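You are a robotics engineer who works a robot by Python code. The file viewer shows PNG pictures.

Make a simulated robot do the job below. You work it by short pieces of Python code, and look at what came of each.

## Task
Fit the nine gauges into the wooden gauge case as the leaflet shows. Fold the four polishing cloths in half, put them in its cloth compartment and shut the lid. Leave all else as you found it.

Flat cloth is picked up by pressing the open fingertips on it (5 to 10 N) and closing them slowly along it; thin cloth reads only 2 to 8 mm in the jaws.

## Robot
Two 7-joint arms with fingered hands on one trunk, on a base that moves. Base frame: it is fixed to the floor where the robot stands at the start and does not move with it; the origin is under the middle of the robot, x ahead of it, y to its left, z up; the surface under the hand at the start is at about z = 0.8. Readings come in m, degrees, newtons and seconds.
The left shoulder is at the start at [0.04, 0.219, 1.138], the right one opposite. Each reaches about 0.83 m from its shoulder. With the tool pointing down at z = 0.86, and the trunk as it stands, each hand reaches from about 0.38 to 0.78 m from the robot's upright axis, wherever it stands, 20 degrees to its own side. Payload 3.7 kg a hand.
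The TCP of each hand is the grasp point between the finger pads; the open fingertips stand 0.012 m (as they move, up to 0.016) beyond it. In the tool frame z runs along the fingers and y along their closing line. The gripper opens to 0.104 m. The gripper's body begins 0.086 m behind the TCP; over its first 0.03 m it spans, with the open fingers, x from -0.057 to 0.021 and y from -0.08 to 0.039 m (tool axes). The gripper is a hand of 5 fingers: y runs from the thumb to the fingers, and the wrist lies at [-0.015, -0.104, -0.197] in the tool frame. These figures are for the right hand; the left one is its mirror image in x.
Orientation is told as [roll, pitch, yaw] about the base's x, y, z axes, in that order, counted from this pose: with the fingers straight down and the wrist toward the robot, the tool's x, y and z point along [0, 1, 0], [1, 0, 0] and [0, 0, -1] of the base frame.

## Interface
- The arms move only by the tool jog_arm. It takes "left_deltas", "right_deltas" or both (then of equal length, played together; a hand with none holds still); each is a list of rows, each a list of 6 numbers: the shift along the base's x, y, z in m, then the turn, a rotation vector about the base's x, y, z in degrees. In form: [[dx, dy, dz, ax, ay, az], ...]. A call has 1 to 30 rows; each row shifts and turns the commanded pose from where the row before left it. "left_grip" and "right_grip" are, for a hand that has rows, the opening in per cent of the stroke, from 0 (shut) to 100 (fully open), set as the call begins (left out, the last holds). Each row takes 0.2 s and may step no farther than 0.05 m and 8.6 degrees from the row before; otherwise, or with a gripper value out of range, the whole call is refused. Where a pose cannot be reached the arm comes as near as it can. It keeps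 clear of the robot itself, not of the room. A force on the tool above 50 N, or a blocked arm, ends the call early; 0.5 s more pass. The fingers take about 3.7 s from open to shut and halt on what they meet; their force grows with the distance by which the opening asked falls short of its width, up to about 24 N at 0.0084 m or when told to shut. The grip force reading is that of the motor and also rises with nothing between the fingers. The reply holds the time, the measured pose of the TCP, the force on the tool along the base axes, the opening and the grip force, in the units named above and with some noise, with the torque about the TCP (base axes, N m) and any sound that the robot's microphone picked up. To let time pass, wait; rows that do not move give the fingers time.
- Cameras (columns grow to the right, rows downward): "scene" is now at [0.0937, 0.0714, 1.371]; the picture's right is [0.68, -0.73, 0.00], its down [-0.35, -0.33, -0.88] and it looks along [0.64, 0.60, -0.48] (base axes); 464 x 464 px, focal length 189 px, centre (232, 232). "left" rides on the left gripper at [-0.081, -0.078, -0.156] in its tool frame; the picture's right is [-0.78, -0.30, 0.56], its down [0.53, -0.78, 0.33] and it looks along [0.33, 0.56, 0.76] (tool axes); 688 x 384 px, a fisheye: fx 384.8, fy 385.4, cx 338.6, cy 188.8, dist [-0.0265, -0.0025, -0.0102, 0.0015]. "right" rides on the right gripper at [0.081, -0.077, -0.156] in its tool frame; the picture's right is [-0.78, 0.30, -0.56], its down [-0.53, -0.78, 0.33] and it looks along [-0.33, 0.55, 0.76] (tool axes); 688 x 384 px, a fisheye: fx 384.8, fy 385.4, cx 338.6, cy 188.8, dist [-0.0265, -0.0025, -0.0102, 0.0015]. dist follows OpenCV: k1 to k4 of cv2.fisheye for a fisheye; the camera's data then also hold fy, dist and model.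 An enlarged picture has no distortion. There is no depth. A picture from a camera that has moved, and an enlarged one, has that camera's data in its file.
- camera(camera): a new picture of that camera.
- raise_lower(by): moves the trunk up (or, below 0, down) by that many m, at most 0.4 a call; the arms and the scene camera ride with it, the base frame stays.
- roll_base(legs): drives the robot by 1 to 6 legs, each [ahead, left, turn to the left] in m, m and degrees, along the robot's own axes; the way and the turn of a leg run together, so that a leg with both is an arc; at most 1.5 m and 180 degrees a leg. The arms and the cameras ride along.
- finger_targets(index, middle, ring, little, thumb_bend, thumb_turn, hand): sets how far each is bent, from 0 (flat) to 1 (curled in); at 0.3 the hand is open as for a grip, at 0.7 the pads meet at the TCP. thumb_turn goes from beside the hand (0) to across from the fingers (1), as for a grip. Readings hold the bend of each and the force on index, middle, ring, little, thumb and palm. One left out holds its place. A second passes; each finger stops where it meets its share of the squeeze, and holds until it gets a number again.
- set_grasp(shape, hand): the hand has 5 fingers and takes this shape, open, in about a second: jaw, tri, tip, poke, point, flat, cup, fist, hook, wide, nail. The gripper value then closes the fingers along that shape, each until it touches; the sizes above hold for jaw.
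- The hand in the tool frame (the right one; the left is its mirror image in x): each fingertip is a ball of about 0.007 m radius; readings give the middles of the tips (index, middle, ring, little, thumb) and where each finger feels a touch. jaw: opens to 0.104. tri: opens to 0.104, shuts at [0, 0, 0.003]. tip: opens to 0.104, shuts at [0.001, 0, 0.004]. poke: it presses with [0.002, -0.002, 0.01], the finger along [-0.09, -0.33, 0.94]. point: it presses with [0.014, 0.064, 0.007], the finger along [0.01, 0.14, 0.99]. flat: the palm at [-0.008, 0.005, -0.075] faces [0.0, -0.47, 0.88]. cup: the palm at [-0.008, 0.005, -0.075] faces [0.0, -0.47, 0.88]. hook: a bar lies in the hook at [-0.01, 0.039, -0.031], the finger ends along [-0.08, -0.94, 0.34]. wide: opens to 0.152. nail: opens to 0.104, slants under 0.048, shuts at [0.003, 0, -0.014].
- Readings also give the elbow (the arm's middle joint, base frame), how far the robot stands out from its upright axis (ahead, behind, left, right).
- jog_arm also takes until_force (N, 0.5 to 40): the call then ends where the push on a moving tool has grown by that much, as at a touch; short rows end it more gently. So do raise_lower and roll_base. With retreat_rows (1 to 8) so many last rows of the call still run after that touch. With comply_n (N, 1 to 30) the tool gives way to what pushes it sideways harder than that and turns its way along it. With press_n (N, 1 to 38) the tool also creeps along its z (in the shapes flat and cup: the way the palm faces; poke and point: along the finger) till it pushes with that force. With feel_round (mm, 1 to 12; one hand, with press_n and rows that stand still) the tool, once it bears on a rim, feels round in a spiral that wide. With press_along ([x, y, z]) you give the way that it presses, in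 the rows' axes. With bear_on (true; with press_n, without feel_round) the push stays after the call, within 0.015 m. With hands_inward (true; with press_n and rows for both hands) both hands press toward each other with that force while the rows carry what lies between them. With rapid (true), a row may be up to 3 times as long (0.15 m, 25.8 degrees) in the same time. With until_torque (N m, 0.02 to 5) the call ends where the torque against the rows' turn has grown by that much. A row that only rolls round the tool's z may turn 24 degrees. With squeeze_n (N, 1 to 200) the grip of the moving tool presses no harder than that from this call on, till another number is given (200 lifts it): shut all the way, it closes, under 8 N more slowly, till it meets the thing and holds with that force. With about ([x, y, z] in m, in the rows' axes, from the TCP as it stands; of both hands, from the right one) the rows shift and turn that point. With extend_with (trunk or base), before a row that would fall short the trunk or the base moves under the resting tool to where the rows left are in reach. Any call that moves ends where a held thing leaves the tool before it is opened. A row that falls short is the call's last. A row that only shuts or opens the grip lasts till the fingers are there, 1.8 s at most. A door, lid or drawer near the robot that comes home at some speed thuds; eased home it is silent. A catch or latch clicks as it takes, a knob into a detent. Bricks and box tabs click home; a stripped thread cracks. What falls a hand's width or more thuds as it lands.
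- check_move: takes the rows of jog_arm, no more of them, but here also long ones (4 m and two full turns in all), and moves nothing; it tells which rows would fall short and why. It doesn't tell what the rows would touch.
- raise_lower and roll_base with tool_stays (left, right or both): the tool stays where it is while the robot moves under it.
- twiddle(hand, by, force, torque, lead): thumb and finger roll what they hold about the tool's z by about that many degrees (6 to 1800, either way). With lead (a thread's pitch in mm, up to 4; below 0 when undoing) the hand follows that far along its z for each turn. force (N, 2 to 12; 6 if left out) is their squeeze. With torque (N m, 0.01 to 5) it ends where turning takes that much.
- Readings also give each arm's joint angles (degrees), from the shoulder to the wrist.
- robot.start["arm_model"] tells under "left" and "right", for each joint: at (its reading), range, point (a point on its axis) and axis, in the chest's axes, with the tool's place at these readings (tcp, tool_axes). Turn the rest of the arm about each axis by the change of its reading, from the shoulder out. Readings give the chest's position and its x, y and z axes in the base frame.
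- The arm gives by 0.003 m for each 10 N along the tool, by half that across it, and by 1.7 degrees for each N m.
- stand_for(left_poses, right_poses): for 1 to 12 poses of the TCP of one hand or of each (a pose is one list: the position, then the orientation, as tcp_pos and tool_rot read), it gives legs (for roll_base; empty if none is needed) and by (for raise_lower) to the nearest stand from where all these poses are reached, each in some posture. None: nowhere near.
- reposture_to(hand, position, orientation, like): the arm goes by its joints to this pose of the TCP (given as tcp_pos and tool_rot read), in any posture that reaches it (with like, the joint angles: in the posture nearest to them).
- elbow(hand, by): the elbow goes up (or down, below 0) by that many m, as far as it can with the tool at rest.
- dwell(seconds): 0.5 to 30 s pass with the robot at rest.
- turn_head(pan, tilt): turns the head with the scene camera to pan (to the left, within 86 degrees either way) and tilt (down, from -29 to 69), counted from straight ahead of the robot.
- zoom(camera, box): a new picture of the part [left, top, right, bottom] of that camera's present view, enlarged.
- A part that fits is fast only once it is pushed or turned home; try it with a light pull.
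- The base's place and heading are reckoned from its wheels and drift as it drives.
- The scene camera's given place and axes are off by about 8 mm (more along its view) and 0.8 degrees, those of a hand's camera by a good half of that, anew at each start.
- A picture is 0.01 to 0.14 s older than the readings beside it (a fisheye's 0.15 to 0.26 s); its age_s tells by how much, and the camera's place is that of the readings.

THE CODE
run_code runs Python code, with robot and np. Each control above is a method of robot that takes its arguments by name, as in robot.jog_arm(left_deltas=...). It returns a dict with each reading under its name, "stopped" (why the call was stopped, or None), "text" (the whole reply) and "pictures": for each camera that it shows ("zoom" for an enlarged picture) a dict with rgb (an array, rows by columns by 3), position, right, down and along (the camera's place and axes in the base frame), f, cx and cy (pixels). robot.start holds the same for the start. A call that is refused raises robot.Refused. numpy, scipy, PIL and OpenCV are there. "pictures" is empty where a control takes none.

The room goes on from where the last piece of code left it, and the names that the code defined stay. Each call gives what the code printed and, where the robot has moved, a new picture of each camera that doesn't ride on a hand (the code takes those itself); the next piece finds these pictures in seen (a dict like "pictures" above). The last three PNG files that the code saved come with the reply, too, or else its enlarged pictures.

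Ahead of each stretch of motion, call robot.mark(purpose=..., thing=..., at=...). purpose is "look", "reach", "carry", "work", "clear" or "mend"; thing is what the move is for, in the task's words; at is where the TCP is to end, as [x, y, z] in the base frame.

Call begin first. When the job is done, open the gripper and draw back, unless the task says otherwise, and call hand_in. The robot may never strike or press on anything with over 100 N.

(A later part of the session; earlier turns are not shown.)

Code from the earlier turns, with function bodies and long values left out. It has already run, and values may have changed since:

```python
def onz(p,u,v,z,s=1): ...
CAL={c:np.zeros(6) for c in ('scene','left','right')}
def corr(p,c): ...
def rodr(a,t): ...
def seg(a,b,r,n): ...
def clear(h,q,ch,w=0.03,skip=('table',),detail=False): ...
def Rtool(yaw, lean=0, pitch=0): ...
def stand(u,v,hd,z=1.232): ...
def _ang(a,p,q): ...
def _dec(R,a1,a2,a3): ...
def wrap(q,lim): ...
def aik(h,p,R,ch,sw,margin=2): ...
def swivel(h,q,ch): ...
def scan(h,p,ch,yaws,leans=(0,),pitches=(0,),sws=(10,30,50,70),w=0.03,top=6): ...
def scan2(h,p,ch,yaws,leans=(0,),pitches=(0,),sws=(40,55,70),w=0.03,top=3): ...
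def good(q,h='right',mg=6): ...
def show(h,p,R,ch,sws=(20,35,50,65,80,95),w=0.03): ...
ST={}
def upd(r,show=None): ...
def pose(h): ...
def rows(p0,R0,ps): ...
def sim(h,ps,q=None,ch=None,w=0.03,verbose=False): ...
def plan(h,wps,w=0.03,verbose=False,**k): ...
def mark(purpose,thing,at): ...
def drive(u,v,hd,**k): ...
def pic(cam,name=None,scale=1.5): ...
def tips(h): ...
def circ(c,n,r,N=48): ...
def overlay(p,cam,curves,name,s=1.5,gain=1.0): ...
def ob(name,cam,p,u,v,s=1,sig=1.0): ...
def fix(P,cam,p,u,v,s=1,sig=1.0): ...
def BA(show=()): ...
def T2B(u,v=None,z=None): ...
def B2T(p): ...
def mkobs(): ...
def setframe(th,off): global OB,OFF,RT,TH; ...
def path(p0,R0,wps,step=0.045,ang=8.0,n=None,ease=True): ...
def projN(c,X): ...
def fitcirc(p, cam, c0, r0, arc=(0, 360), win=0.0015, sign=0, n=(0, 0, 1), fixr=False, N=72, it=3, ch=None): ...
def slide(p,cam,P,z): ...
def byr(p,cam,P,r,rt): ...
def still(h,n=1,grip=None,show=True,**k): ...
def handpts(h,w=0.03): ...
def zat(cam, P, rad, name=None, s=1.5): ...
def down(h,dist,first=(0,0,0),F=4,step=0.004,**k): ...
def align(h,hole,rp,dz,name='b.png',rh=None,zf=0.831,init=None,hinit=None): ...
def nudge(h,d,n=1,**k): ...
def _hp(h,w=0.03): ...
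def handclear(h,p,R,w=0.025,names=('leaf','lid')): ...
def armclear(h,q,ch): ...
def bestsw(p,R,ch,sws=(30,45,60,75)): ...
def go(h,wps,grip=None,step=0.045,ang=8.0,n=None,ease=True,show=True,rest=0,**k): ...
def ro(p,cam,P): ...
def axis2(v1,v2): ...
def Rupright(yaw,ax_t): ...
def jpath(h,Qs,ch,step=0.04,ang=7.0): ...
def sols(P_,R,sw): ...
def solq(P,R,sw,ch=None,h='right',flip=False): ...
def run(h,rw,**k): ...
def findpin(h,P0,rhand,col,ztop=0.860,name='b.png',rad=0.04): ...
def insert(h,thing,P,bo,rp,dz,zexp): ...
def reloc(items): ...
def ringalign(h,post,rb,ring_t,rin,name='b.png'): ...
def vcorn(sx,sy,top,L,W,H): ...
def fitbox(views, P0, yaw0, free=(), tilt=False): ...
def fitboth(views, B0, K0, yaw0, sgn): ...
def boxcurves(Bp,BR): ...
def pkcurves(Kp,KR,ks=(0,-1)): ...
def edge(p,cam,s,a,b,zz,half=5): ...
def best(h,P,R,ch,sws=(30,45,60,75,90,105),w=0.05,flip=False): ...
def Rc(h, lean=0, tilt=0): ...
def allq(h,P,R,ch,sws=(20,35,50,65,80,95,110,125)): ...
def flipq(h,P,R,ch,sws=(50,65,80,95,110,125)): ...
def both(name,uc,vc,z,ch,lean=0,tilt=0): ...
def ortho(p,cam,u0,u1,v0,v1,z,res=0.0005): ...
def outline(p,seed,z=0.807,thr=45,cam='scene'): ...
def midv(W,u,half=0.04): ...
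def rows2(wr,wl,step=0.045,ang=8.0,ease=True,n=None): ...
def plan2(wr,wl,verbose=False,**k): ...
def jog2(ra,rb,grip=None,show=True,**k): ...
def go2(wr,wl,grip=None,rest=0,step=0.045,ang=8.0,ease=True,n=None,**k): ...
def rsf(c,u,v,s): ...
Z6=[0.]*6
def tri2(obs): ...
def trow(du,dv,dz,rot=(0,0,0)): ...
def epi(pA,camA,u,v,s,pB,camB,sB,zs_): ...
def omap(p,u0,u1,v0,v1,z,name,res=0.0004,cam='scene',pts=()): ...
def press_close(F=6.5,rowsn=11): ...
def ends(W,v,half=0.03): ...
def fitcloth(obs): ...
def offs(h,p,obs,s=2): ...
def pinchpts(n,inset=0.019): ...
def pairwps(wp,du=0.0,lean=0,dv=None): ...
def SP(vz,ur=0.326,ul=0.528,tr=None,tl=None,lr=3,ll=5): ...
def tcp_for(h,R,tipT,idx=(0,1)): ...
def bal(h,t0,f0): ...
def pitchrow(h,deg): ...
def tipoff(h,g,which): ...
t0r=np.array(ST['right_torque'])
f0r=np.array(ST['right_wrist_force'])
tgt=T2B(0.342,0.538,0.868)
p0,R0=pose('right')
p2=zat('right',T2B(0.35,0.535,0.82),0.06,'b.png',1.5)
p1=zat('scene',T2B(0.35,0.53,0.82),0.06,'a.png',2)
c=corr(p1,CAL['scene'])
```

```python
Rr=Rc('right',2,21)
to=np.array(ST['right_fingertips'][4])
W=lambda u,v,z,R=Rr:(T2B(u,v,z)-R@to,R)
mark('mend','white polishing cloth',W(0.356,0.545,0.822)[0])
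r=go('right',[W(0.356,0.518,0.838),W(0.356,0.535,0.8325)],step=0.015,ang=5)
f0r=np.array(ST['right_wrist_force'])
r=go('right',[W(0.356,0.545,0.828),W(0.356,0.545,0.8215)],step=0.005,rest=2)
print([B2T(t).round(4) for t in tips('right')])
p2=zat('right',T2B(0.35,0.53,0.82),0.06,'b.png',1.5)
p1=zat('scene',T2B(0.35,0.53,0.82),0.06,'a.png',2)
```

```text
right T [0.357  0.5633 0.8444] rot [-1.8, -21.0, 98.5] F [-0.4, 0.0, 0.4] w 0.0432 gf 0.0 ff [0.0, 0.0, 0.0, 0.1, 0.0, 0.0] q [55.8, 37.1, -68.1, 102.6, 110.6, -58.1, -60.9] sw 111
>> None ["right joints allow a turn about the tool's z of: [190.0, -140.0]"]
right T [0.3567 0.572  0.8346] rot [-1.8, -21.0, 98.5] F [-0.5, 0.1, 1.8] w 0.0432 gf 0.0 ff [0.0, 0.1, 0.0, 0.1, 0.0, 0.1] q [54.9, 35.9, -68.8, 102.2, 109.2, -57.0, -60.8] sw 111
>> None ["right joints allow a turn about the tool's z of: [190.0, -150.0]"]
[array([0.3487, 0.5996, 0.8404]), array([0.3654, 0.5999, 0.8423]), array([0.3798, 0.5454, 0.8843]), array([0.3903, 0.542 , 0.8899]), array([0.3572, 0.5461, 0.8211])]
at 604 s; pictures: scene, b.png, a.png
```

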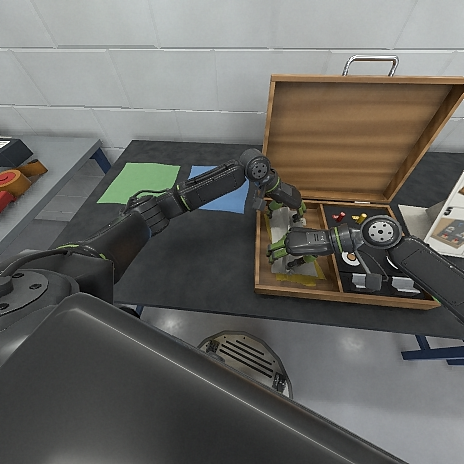

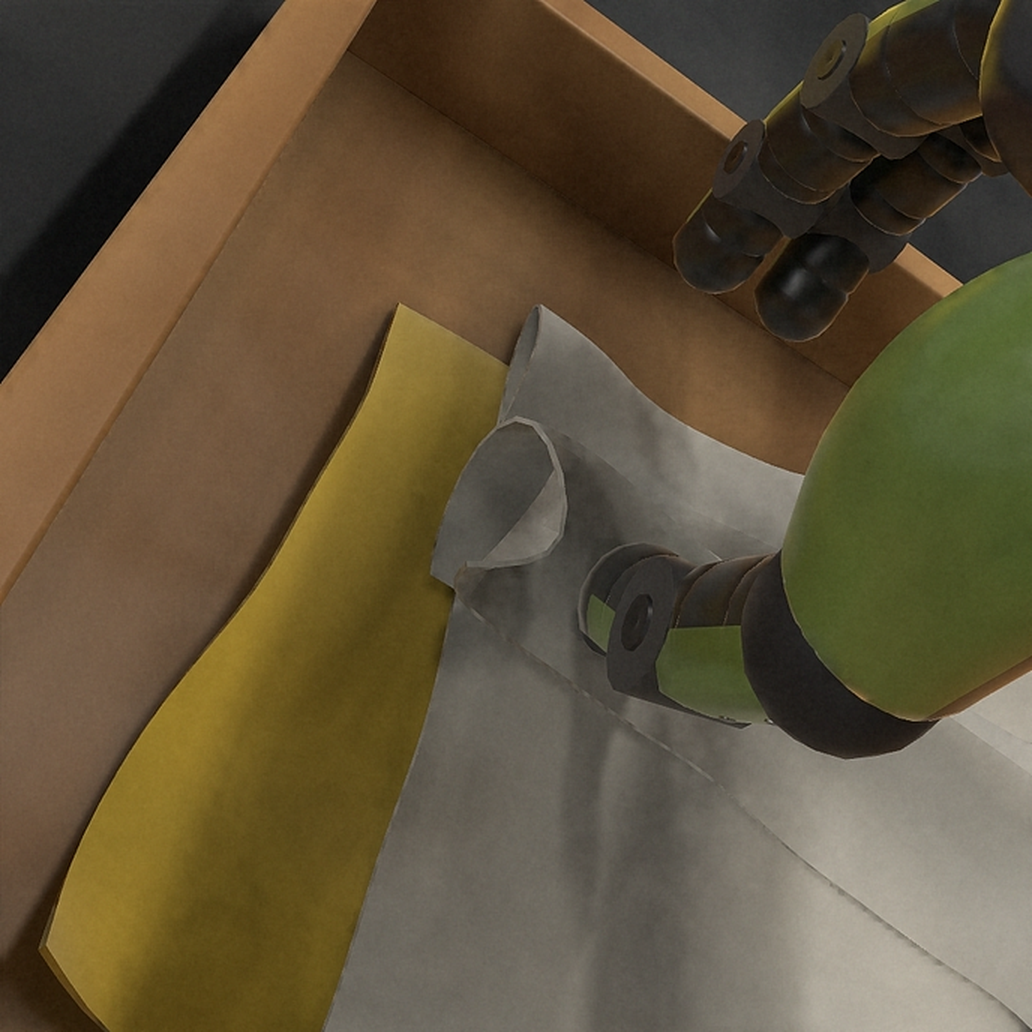

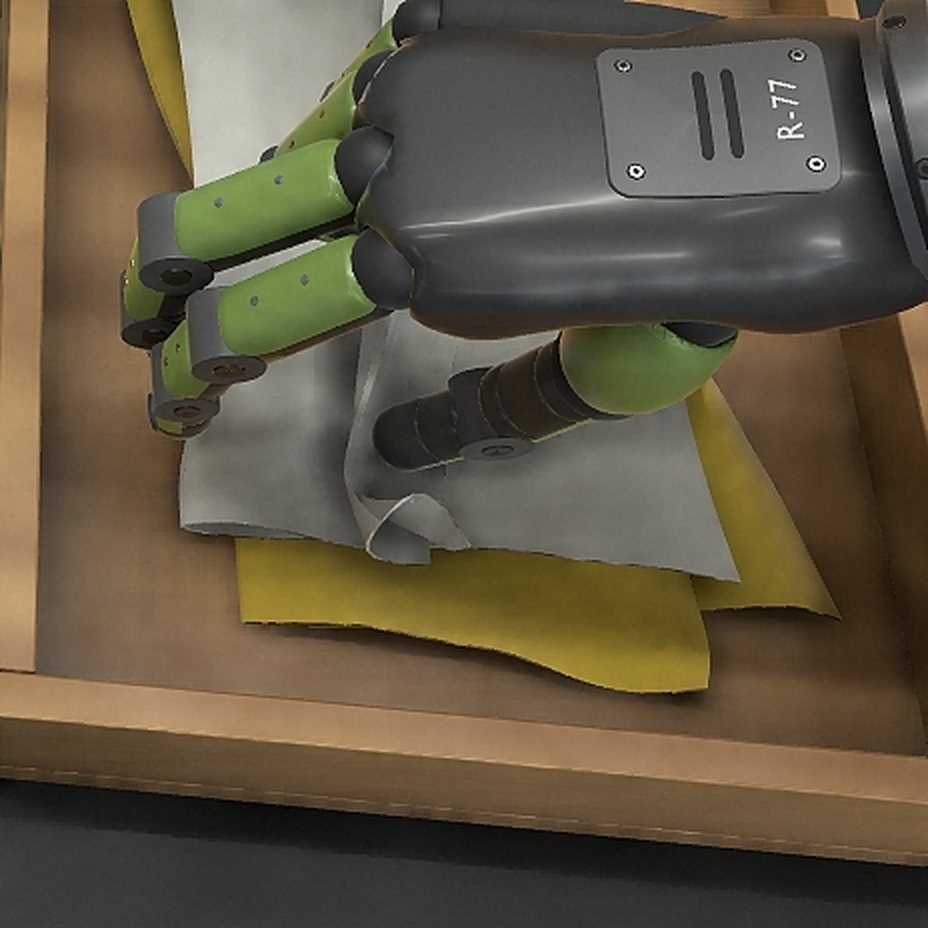

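```python
r=upd(robot.jog_arm(right_deltas=[trow(0,-0.004,0)]*5),'r')
print([B2T(t).round(4) for t in tips('right')])
p2=zat('right',T2B(0.35,0.52,0.82),0.06,'b.png',1.5)
p1=zat('scene',T2B(0.35,0.53,0.82),0.06,'a.png',2)
```

```text
right T [0.3563 0.5524 0.8343] rot [-1.9, -21.0, 98.5] F [-0.3, 1.0, 2.3] w 0.0436 gf 0.0 ff [0.0, 0.0, 0.0, 0.0, 0.0, 0.0] q [54.2, 38.1, -67.3, 101.5, 111.2, -58.9, -63.7] sw 110
>> None ["right joints allow a turn about the tool's z of: [190.0, -140.0]"]
[array([0.3483, 0.5799, 0.8401]), array([0.365 , 0.5803, 0.842 ]), array([0.3793, 0.5257, 0.884 ]), array([0.3898, 0.5224, 0.8897]), array([0.357 , 0.525 , 0.8213])]
at 605 s; pictures: scene, b.png, a.png
```

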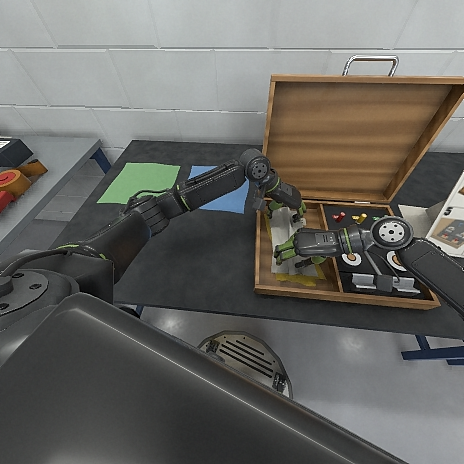

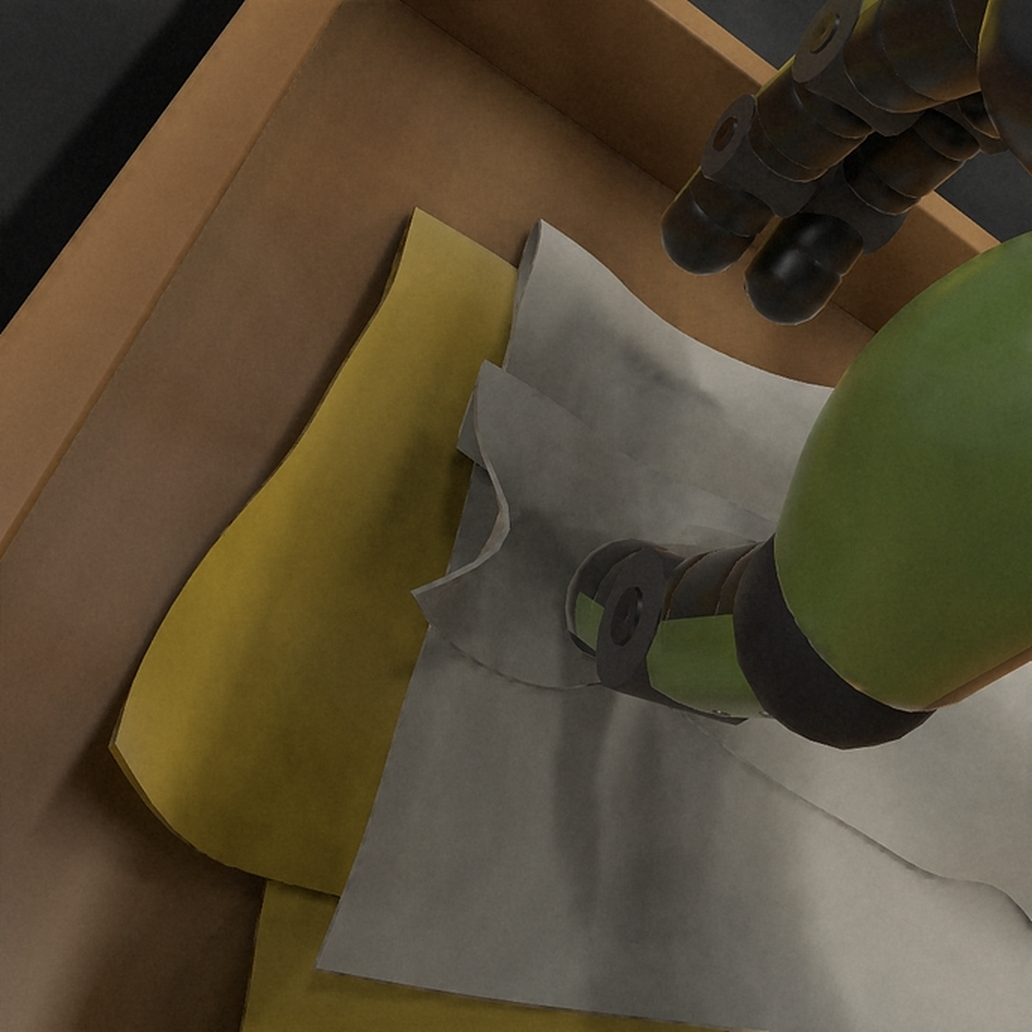

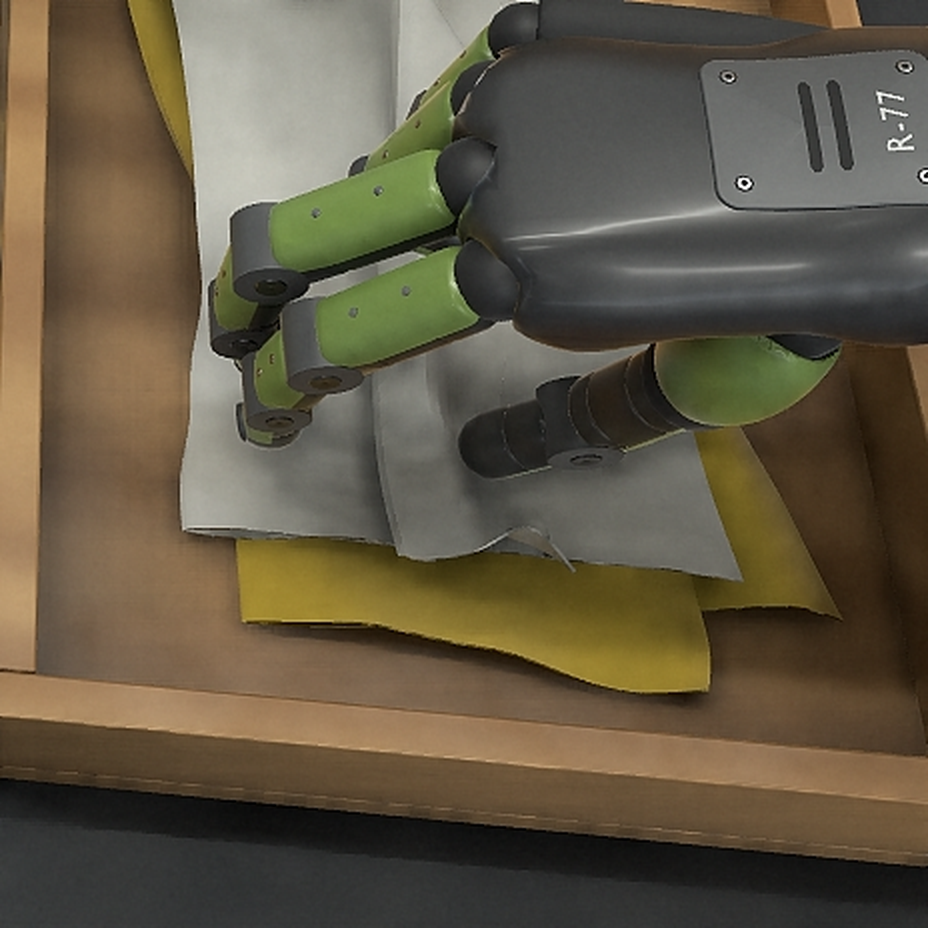

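```python
r=upd(robot.jog_arm(right_deltas=[trow(0,-0.004,0.00002)]*8),'r')
print([B2T(t).round(4) for t in tips('right')])
p2=zat('right',T2B(0.35,0.51,0.82),0.06,'b.png',1.5)
p1=zat('scene',T2B(0.35,0.53,0.82),0.06,'a.png',2)
p3=zat('left',T2B(0.42,0.53,0.82),0.09,'c.png',1.5)
```

```text
right T [0.356  0.52   0.8342] rot [-1.9, -21.0, 98.5] F [-0.3, 1.5, 2.5] w 0.0439 gf 0.1 ff [0.0, 0.0, 0.0, 0.0, 0.0, 0.0] q [53.3, 41.3, -65.0, 100.0, 114.3, -62.2, -68.0] sw 110
>> None ["right joints allow a turn about the tool's z of: [190.0, -140.0]"]
[array([0.348 , 0.5475, 0.84  ]), array([0.3647, 0.5479, 0.8419]), array([0.379 , 0.4933, 0.8839]), array([0.3895, 0.4899, 0.8896]), array([0.3567, 0.4926, 0.8212])]
at 607 s; pictures: scene, b.png, a.png, c.png
```

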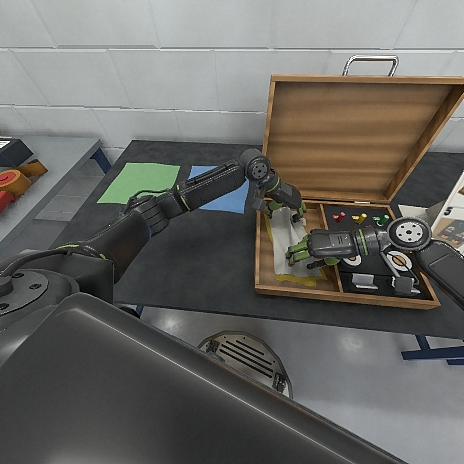

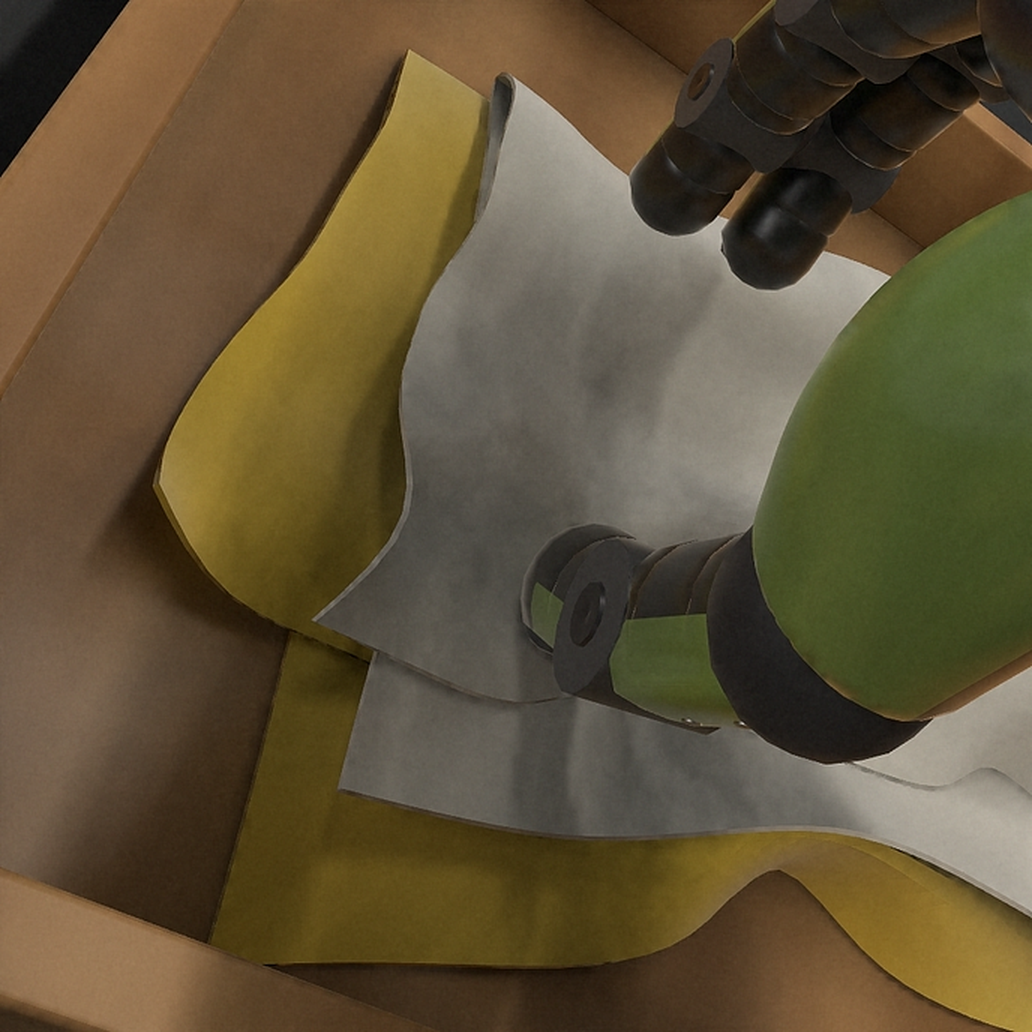

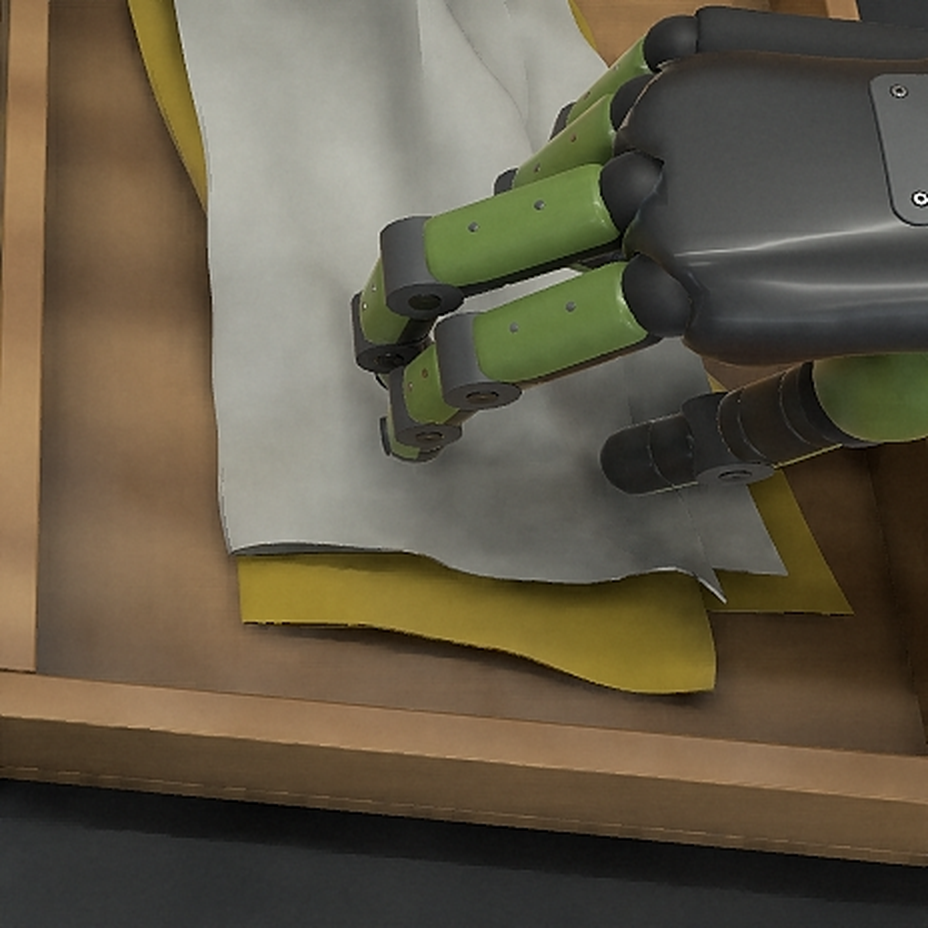

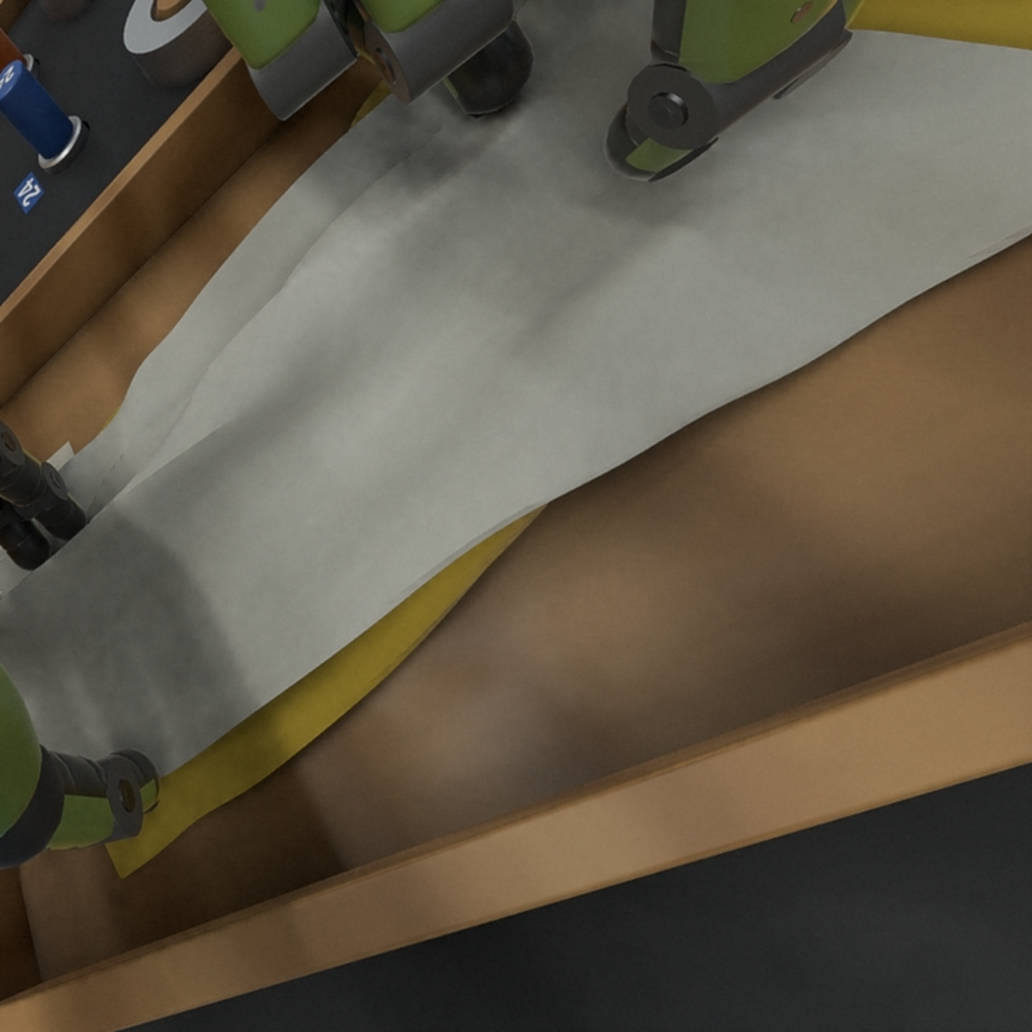

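```python
mark('mend','yellow polishing cloth',W(0.315,0.505,0.821)[0])
r=go('right',[W(0.355,0.494,0.838),W(0.335,0.500,0.847),W(0.316,0.506,0.838),W(0.3145,0.506,0.8205)],step=0.012,rest=2)
print([B2T(t).round(4) for t in tips('right')])
p2=zat('right',T2B(0.33,0.50,0.82),0.06,'b.png',1.5)
p1=zat('scene',T2B(0.35,0.53,0.82),0.06,'a.png',2)
```

```text
right T [0.3158 0.5332 0.8329] rot [-1.9, -20.9, 98.5] F [-0.5, -0.8, 2.2] w 0.0439 gf 0.0 ff [0.0, 0.1, 0.1, 0.0, 0.0, 0.0] q [50.8, 45.7, -66.4, 109.8, 111.6, -57.4, -63.9] sw 108
>> None ["right joints allow a turn about the tool's z of: [180.0, -150.0]"]
[array([0.3078, 0.5607, 0.8386]), array([0.3245, 0.5611, 0.8405]), array([0.3388, 0.5065, 0.8827]), array([0.3493, 0.5032, 0.8883]), array([0.3151, 0.5068, 0.8197])]
at 609 s; pictures: scene, b.png, a.png
```

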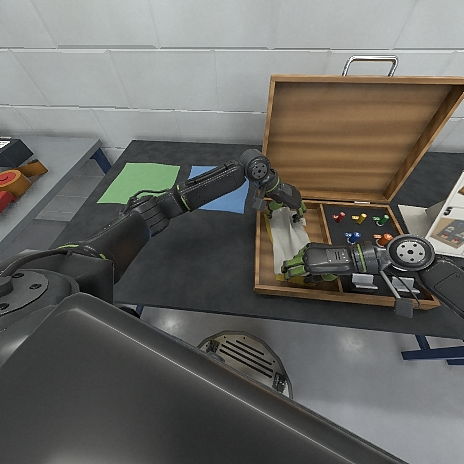

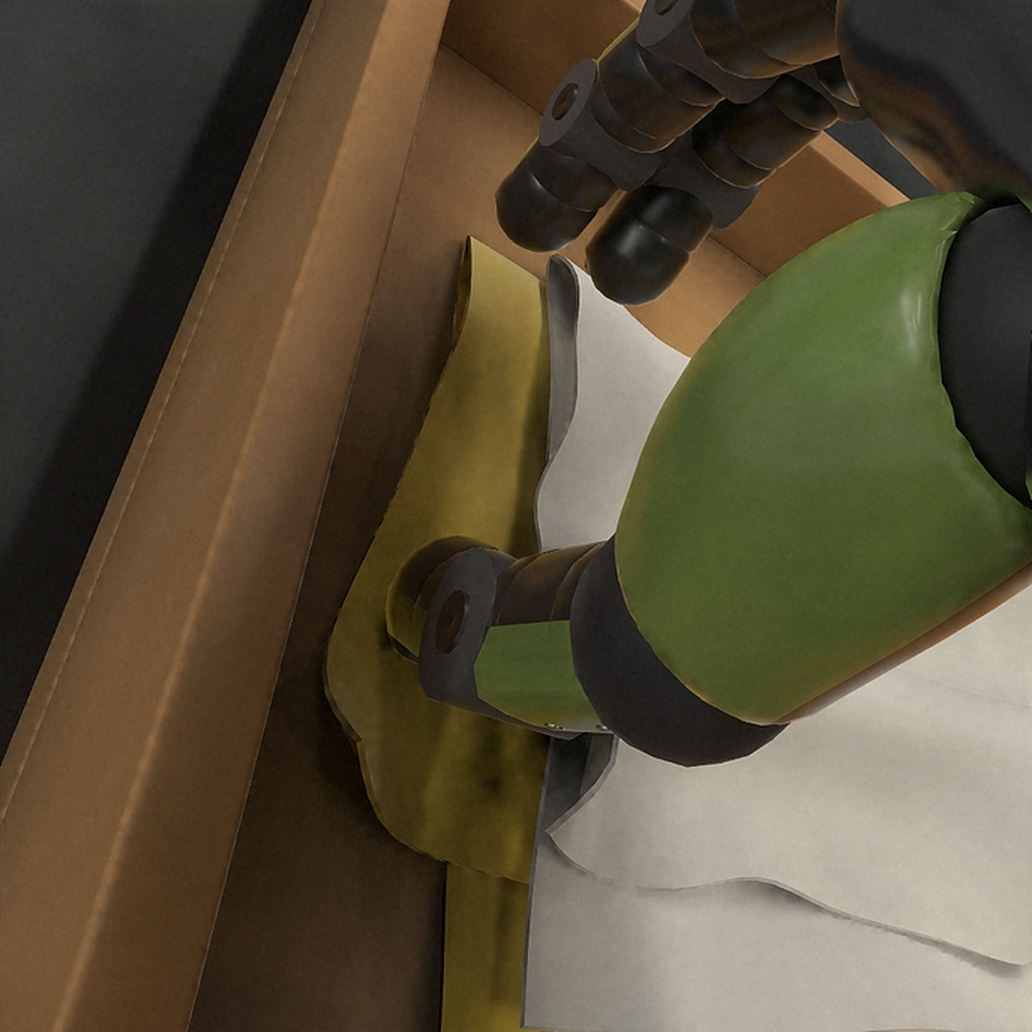

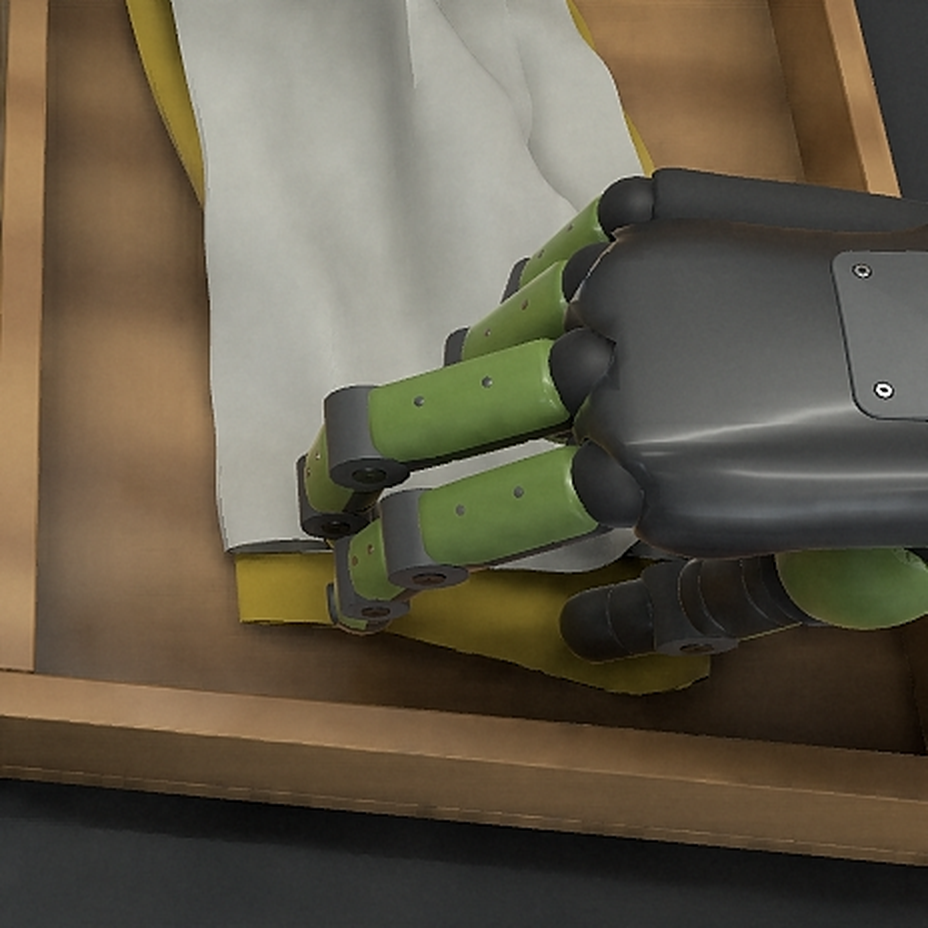

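```python
r=upd(robot.jog_arm(right_deltas=[trow(0.0005,-0.0037,0)]*6),'r')
print([B2T(t).round(4) for t in tips('right')])
p2=zat('right',T2B(0.33,0.48,0.82),0.06,'b.png',1.5)
p1=zat('scene',T2B(0.35,0.53,0.82),0.06,'a.png',2)
p3=zat('left',T2B(0.36,0.49,0.82),0.08,'c.png',1.5)
```

```text
right T [0.3182 0.5107 0.8324] rot [-1.8, -21.1, 98.5] F [-0.6, 0.4, 1.1] w 0.0432 gf 0.1 ff [0.0, 0.0, 0.1, 0.0, 0.1, 0.0] q [50.1, 47.7, -64.6, 107.8, 114.5, -60.0, -67.8] sw 107
>> None ["right joints allow a turn about the tool's z of: [190.0, -150.0]"]
[array([0.3102, 0.5382, 0.8383]), array([0.3269, 0.5385, 0.8401]), array([0.3413, 0.4839, 0.882 ]), array([0.3518, 0.4805, 0.8877]), array([0.3181, 0.485 , 0.8198])]
at 611 s; pictures: scene, b.png, a.png, c.png
```

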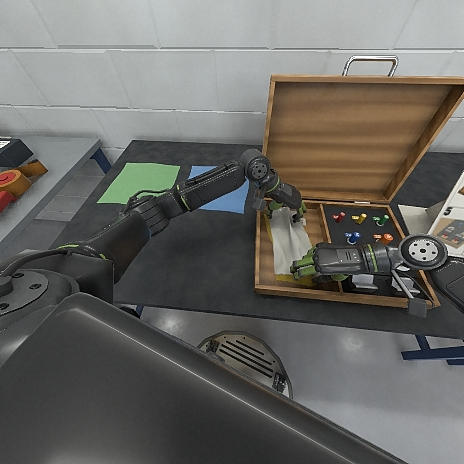

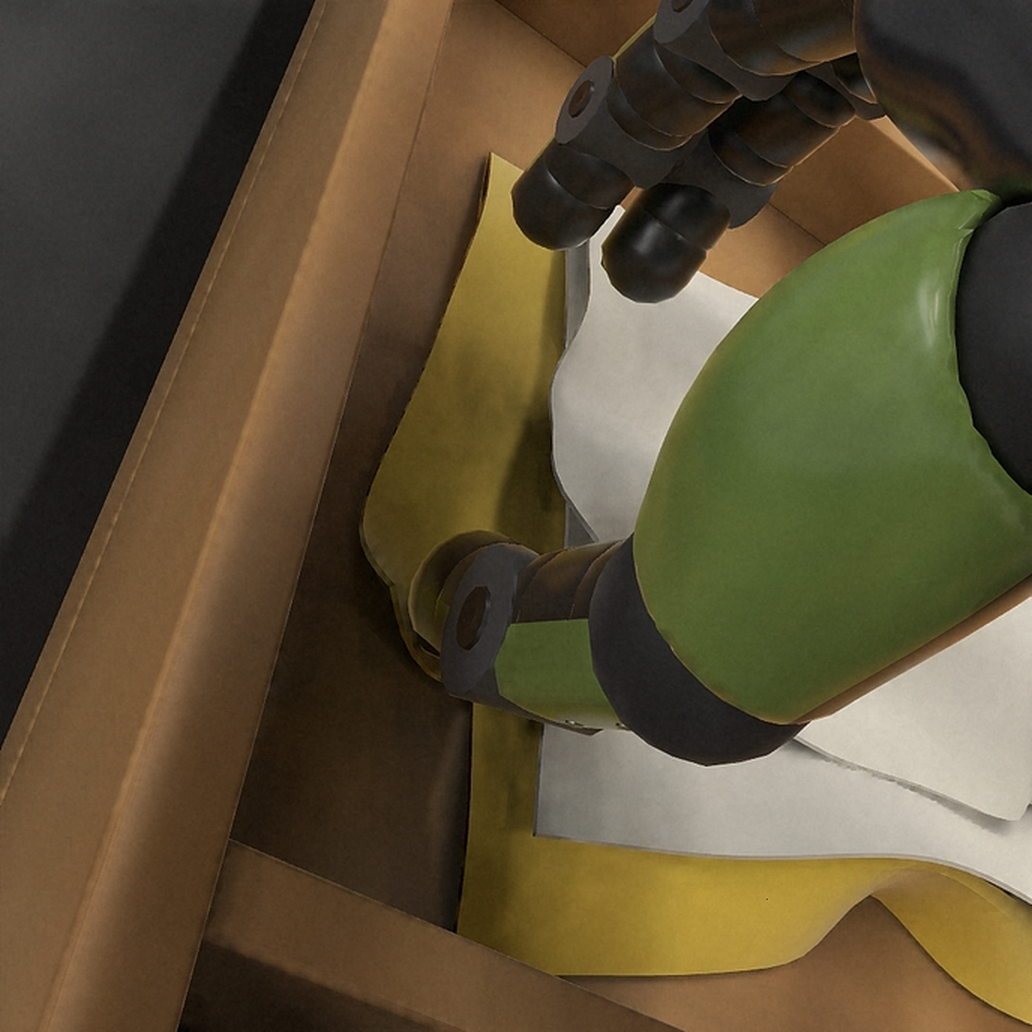

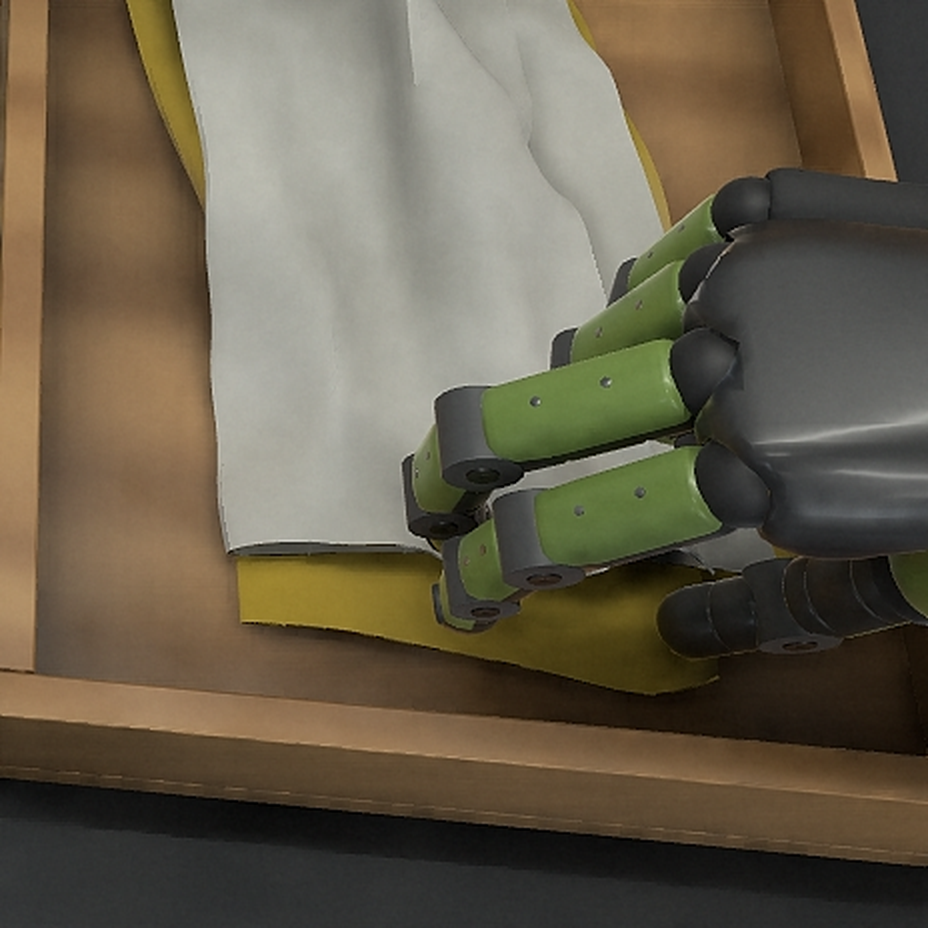

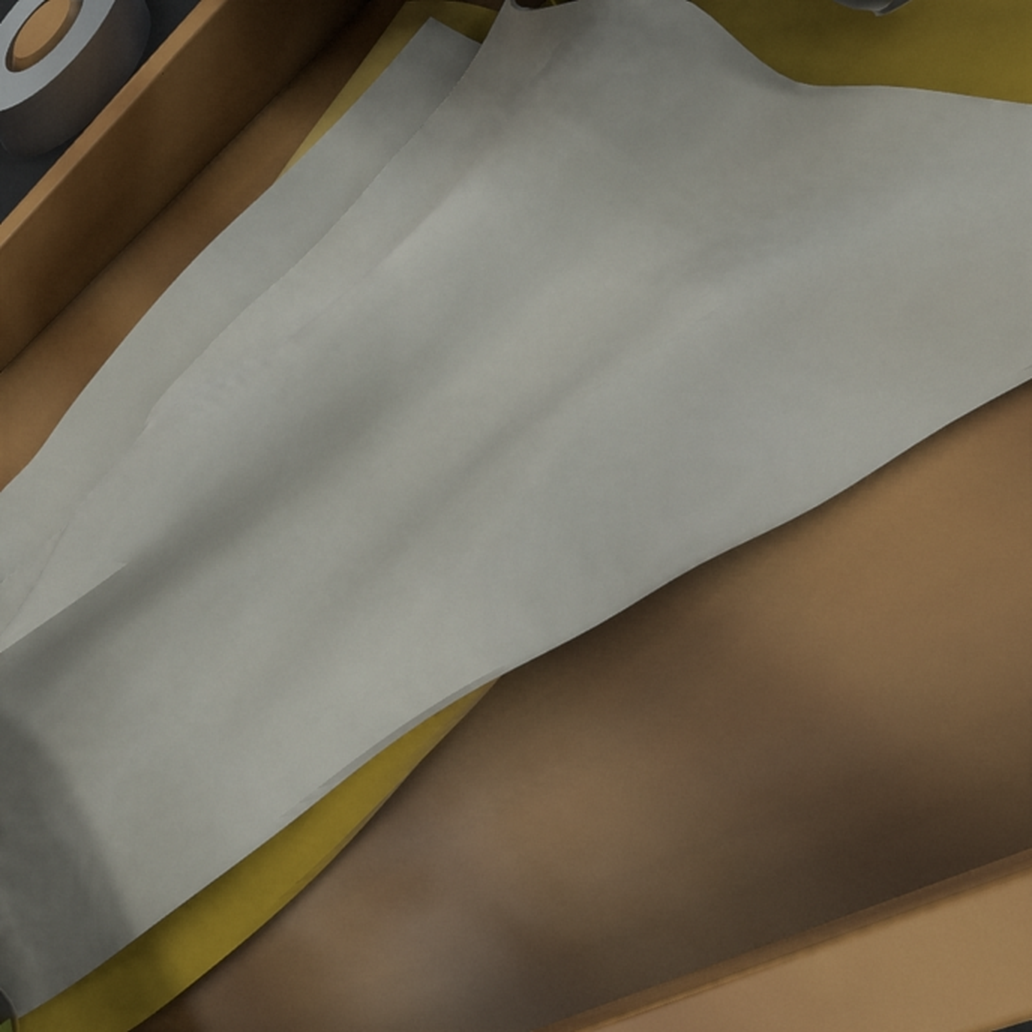

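```python
r=upd(robot.jog_arm(right_deltas=[trow(0,0.001,0.006),trow(-0.002,0.012,0.002),trow(-0.002,0.007,-0.005),trow(0,0,-0.003)]),None)
r=upd(robot.jog_arm(right_deltas=[Z6]*2+[trow(0.0005,-0.004,0)]*5,press_n=4.5,press_along=[0,0,-1]),'r')
print([B2T(t).round(4) for t in tips('right')])
p2=zat('right',T2B(0.33,0.48,0.82),0.06,'b.png',1.5)
p1=zat('scene',T2B(0.35,0.53,0.82),0.06,'a.png',2)
```

```text
>> None ["right joints allow a turn about the tool's z of: [180.0, -150.0]"]
right T [0.3162 0.512  0.8312] rot [-1.9, -21.1, 98.5] F [-1.2, 3.8, 5.4] w 0.0426 gf 0.1 ff [0.0, 0.2, 0.0, 0.1, 1.1, 0.0] q [49.4, 47.7, -64.1, 108.1, 114.1, -60.0, -67.7] sw 107
>> None ["right joints allow a turn about the tool's z of: [190.0, -150.0]"]
[array([0.3082, 0.5395, 0.837 ]), array([0.3249, 0.5398, 0.8389]), array([0.3392, 0.4852, 0.8809]), array([0.3497, 0.4818, 0.8865]), array([0.3162, 0.4874, 0.8187])]
at 614 s; pictures: scene, b.png, a.png
```

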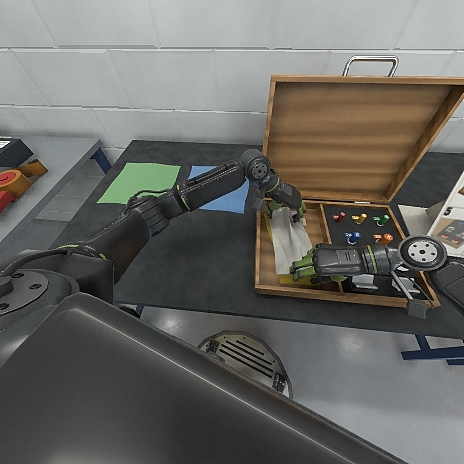

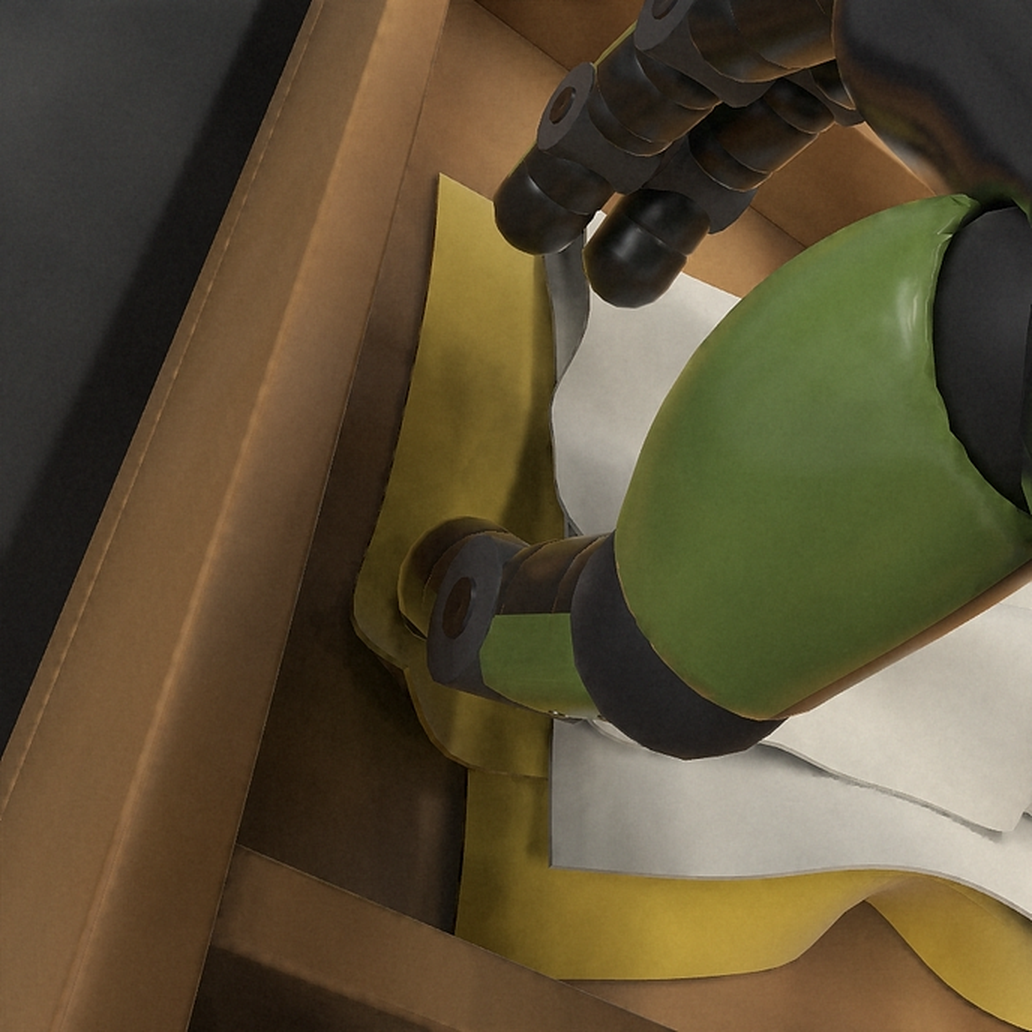

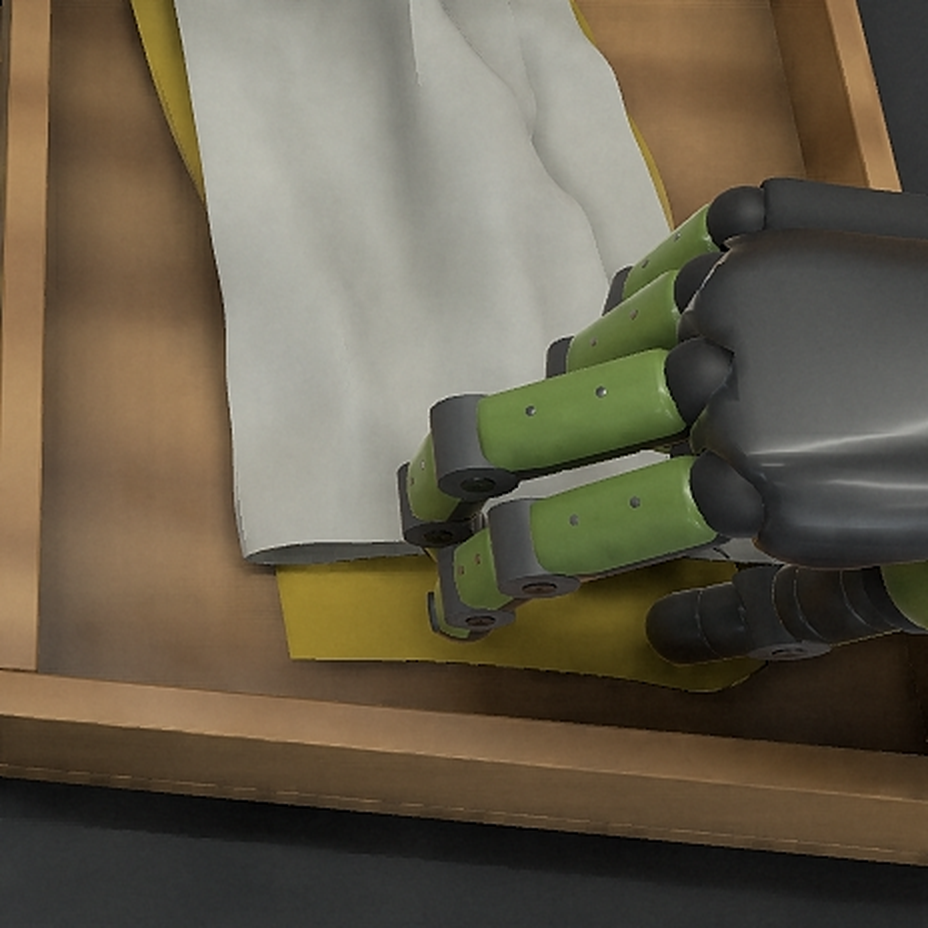

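```python
c=corr(p2,CAL['right'])
for n,x,y in [('bulge',353,620),('corner',405,672),('hem',468,768),('hem',550,778),('lower edge',456,930),('lower hem',560,980),('white lower',552,866),('fold',440,173)]: print(n,B2T(onz(c,x,y,0.813,1.5)))
print(ST.get('right_touch'),[k for k in ST if 'touch' in k])
```

```text
bulge [0.3072 0.4792 0.813 ]
corner [0.3158 0.476  0.813 ]
hem [0.3271 0.468  0.813 ]
hem [0.3398 0.472  0.813 ]
lower edge [0.3285 0.449  0.813 ]
lower hem [0.3438 0.4486 0.813 ]
white lower [0.3413 0.4611 0.813 ]
fold [0.3043 0.57   0.813 ]
[None, None, None, None, [0.0037, -0.0292, 0.0123]] ['right_touch', 'left_touch']
at 614 s; pictures: none, as the robot has not moved
```

```python
r=upd(robot.jog_arm(right_deltas=[trow(0.0015,-0.004,0)]*3,press_n=5,press_along=[0,0,-1]),'r')
print([B2T(t).round(4) for t in tips('right')],r.get('right_touch'))
p2=zat('right',T2B(0.33,0.48,0.82),0.06,'b.png',1.5)
p1=zat('scene',T2B(0.35,0.53,0.82),0.06,'a.png',2)
```

```text
right T [0.3205 0.5005 0.833 ] rot [-1.8, -21.1, 98.5] F [-2.2, 3.8, 6.0] w 0.0446 gf 0.0 ff [0.0, 0.0, 0.0, 0.0, 0.8, 0.0] q [49.6, 48.1, -63.2, 106.4, 115.5, -61.7, -69.3] sw 107
>> None ["right joints allow a turn about the tool's z of: [190.0, -140.0]"]
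[array([0.3125, 0.528 , 0.8389]), array([0.3292, 0.5284, 0.8407]), array([0.3437, 0.4737, 0.8826]), array([0.3542, 0.4704, 0.8883]), array([0.3201, 0.4736, 0.8191])] [None, None, None, None, [0.0046, -0.0334, 0.0112]]
at 615 s; pictures: scene, b.png, a.png
```

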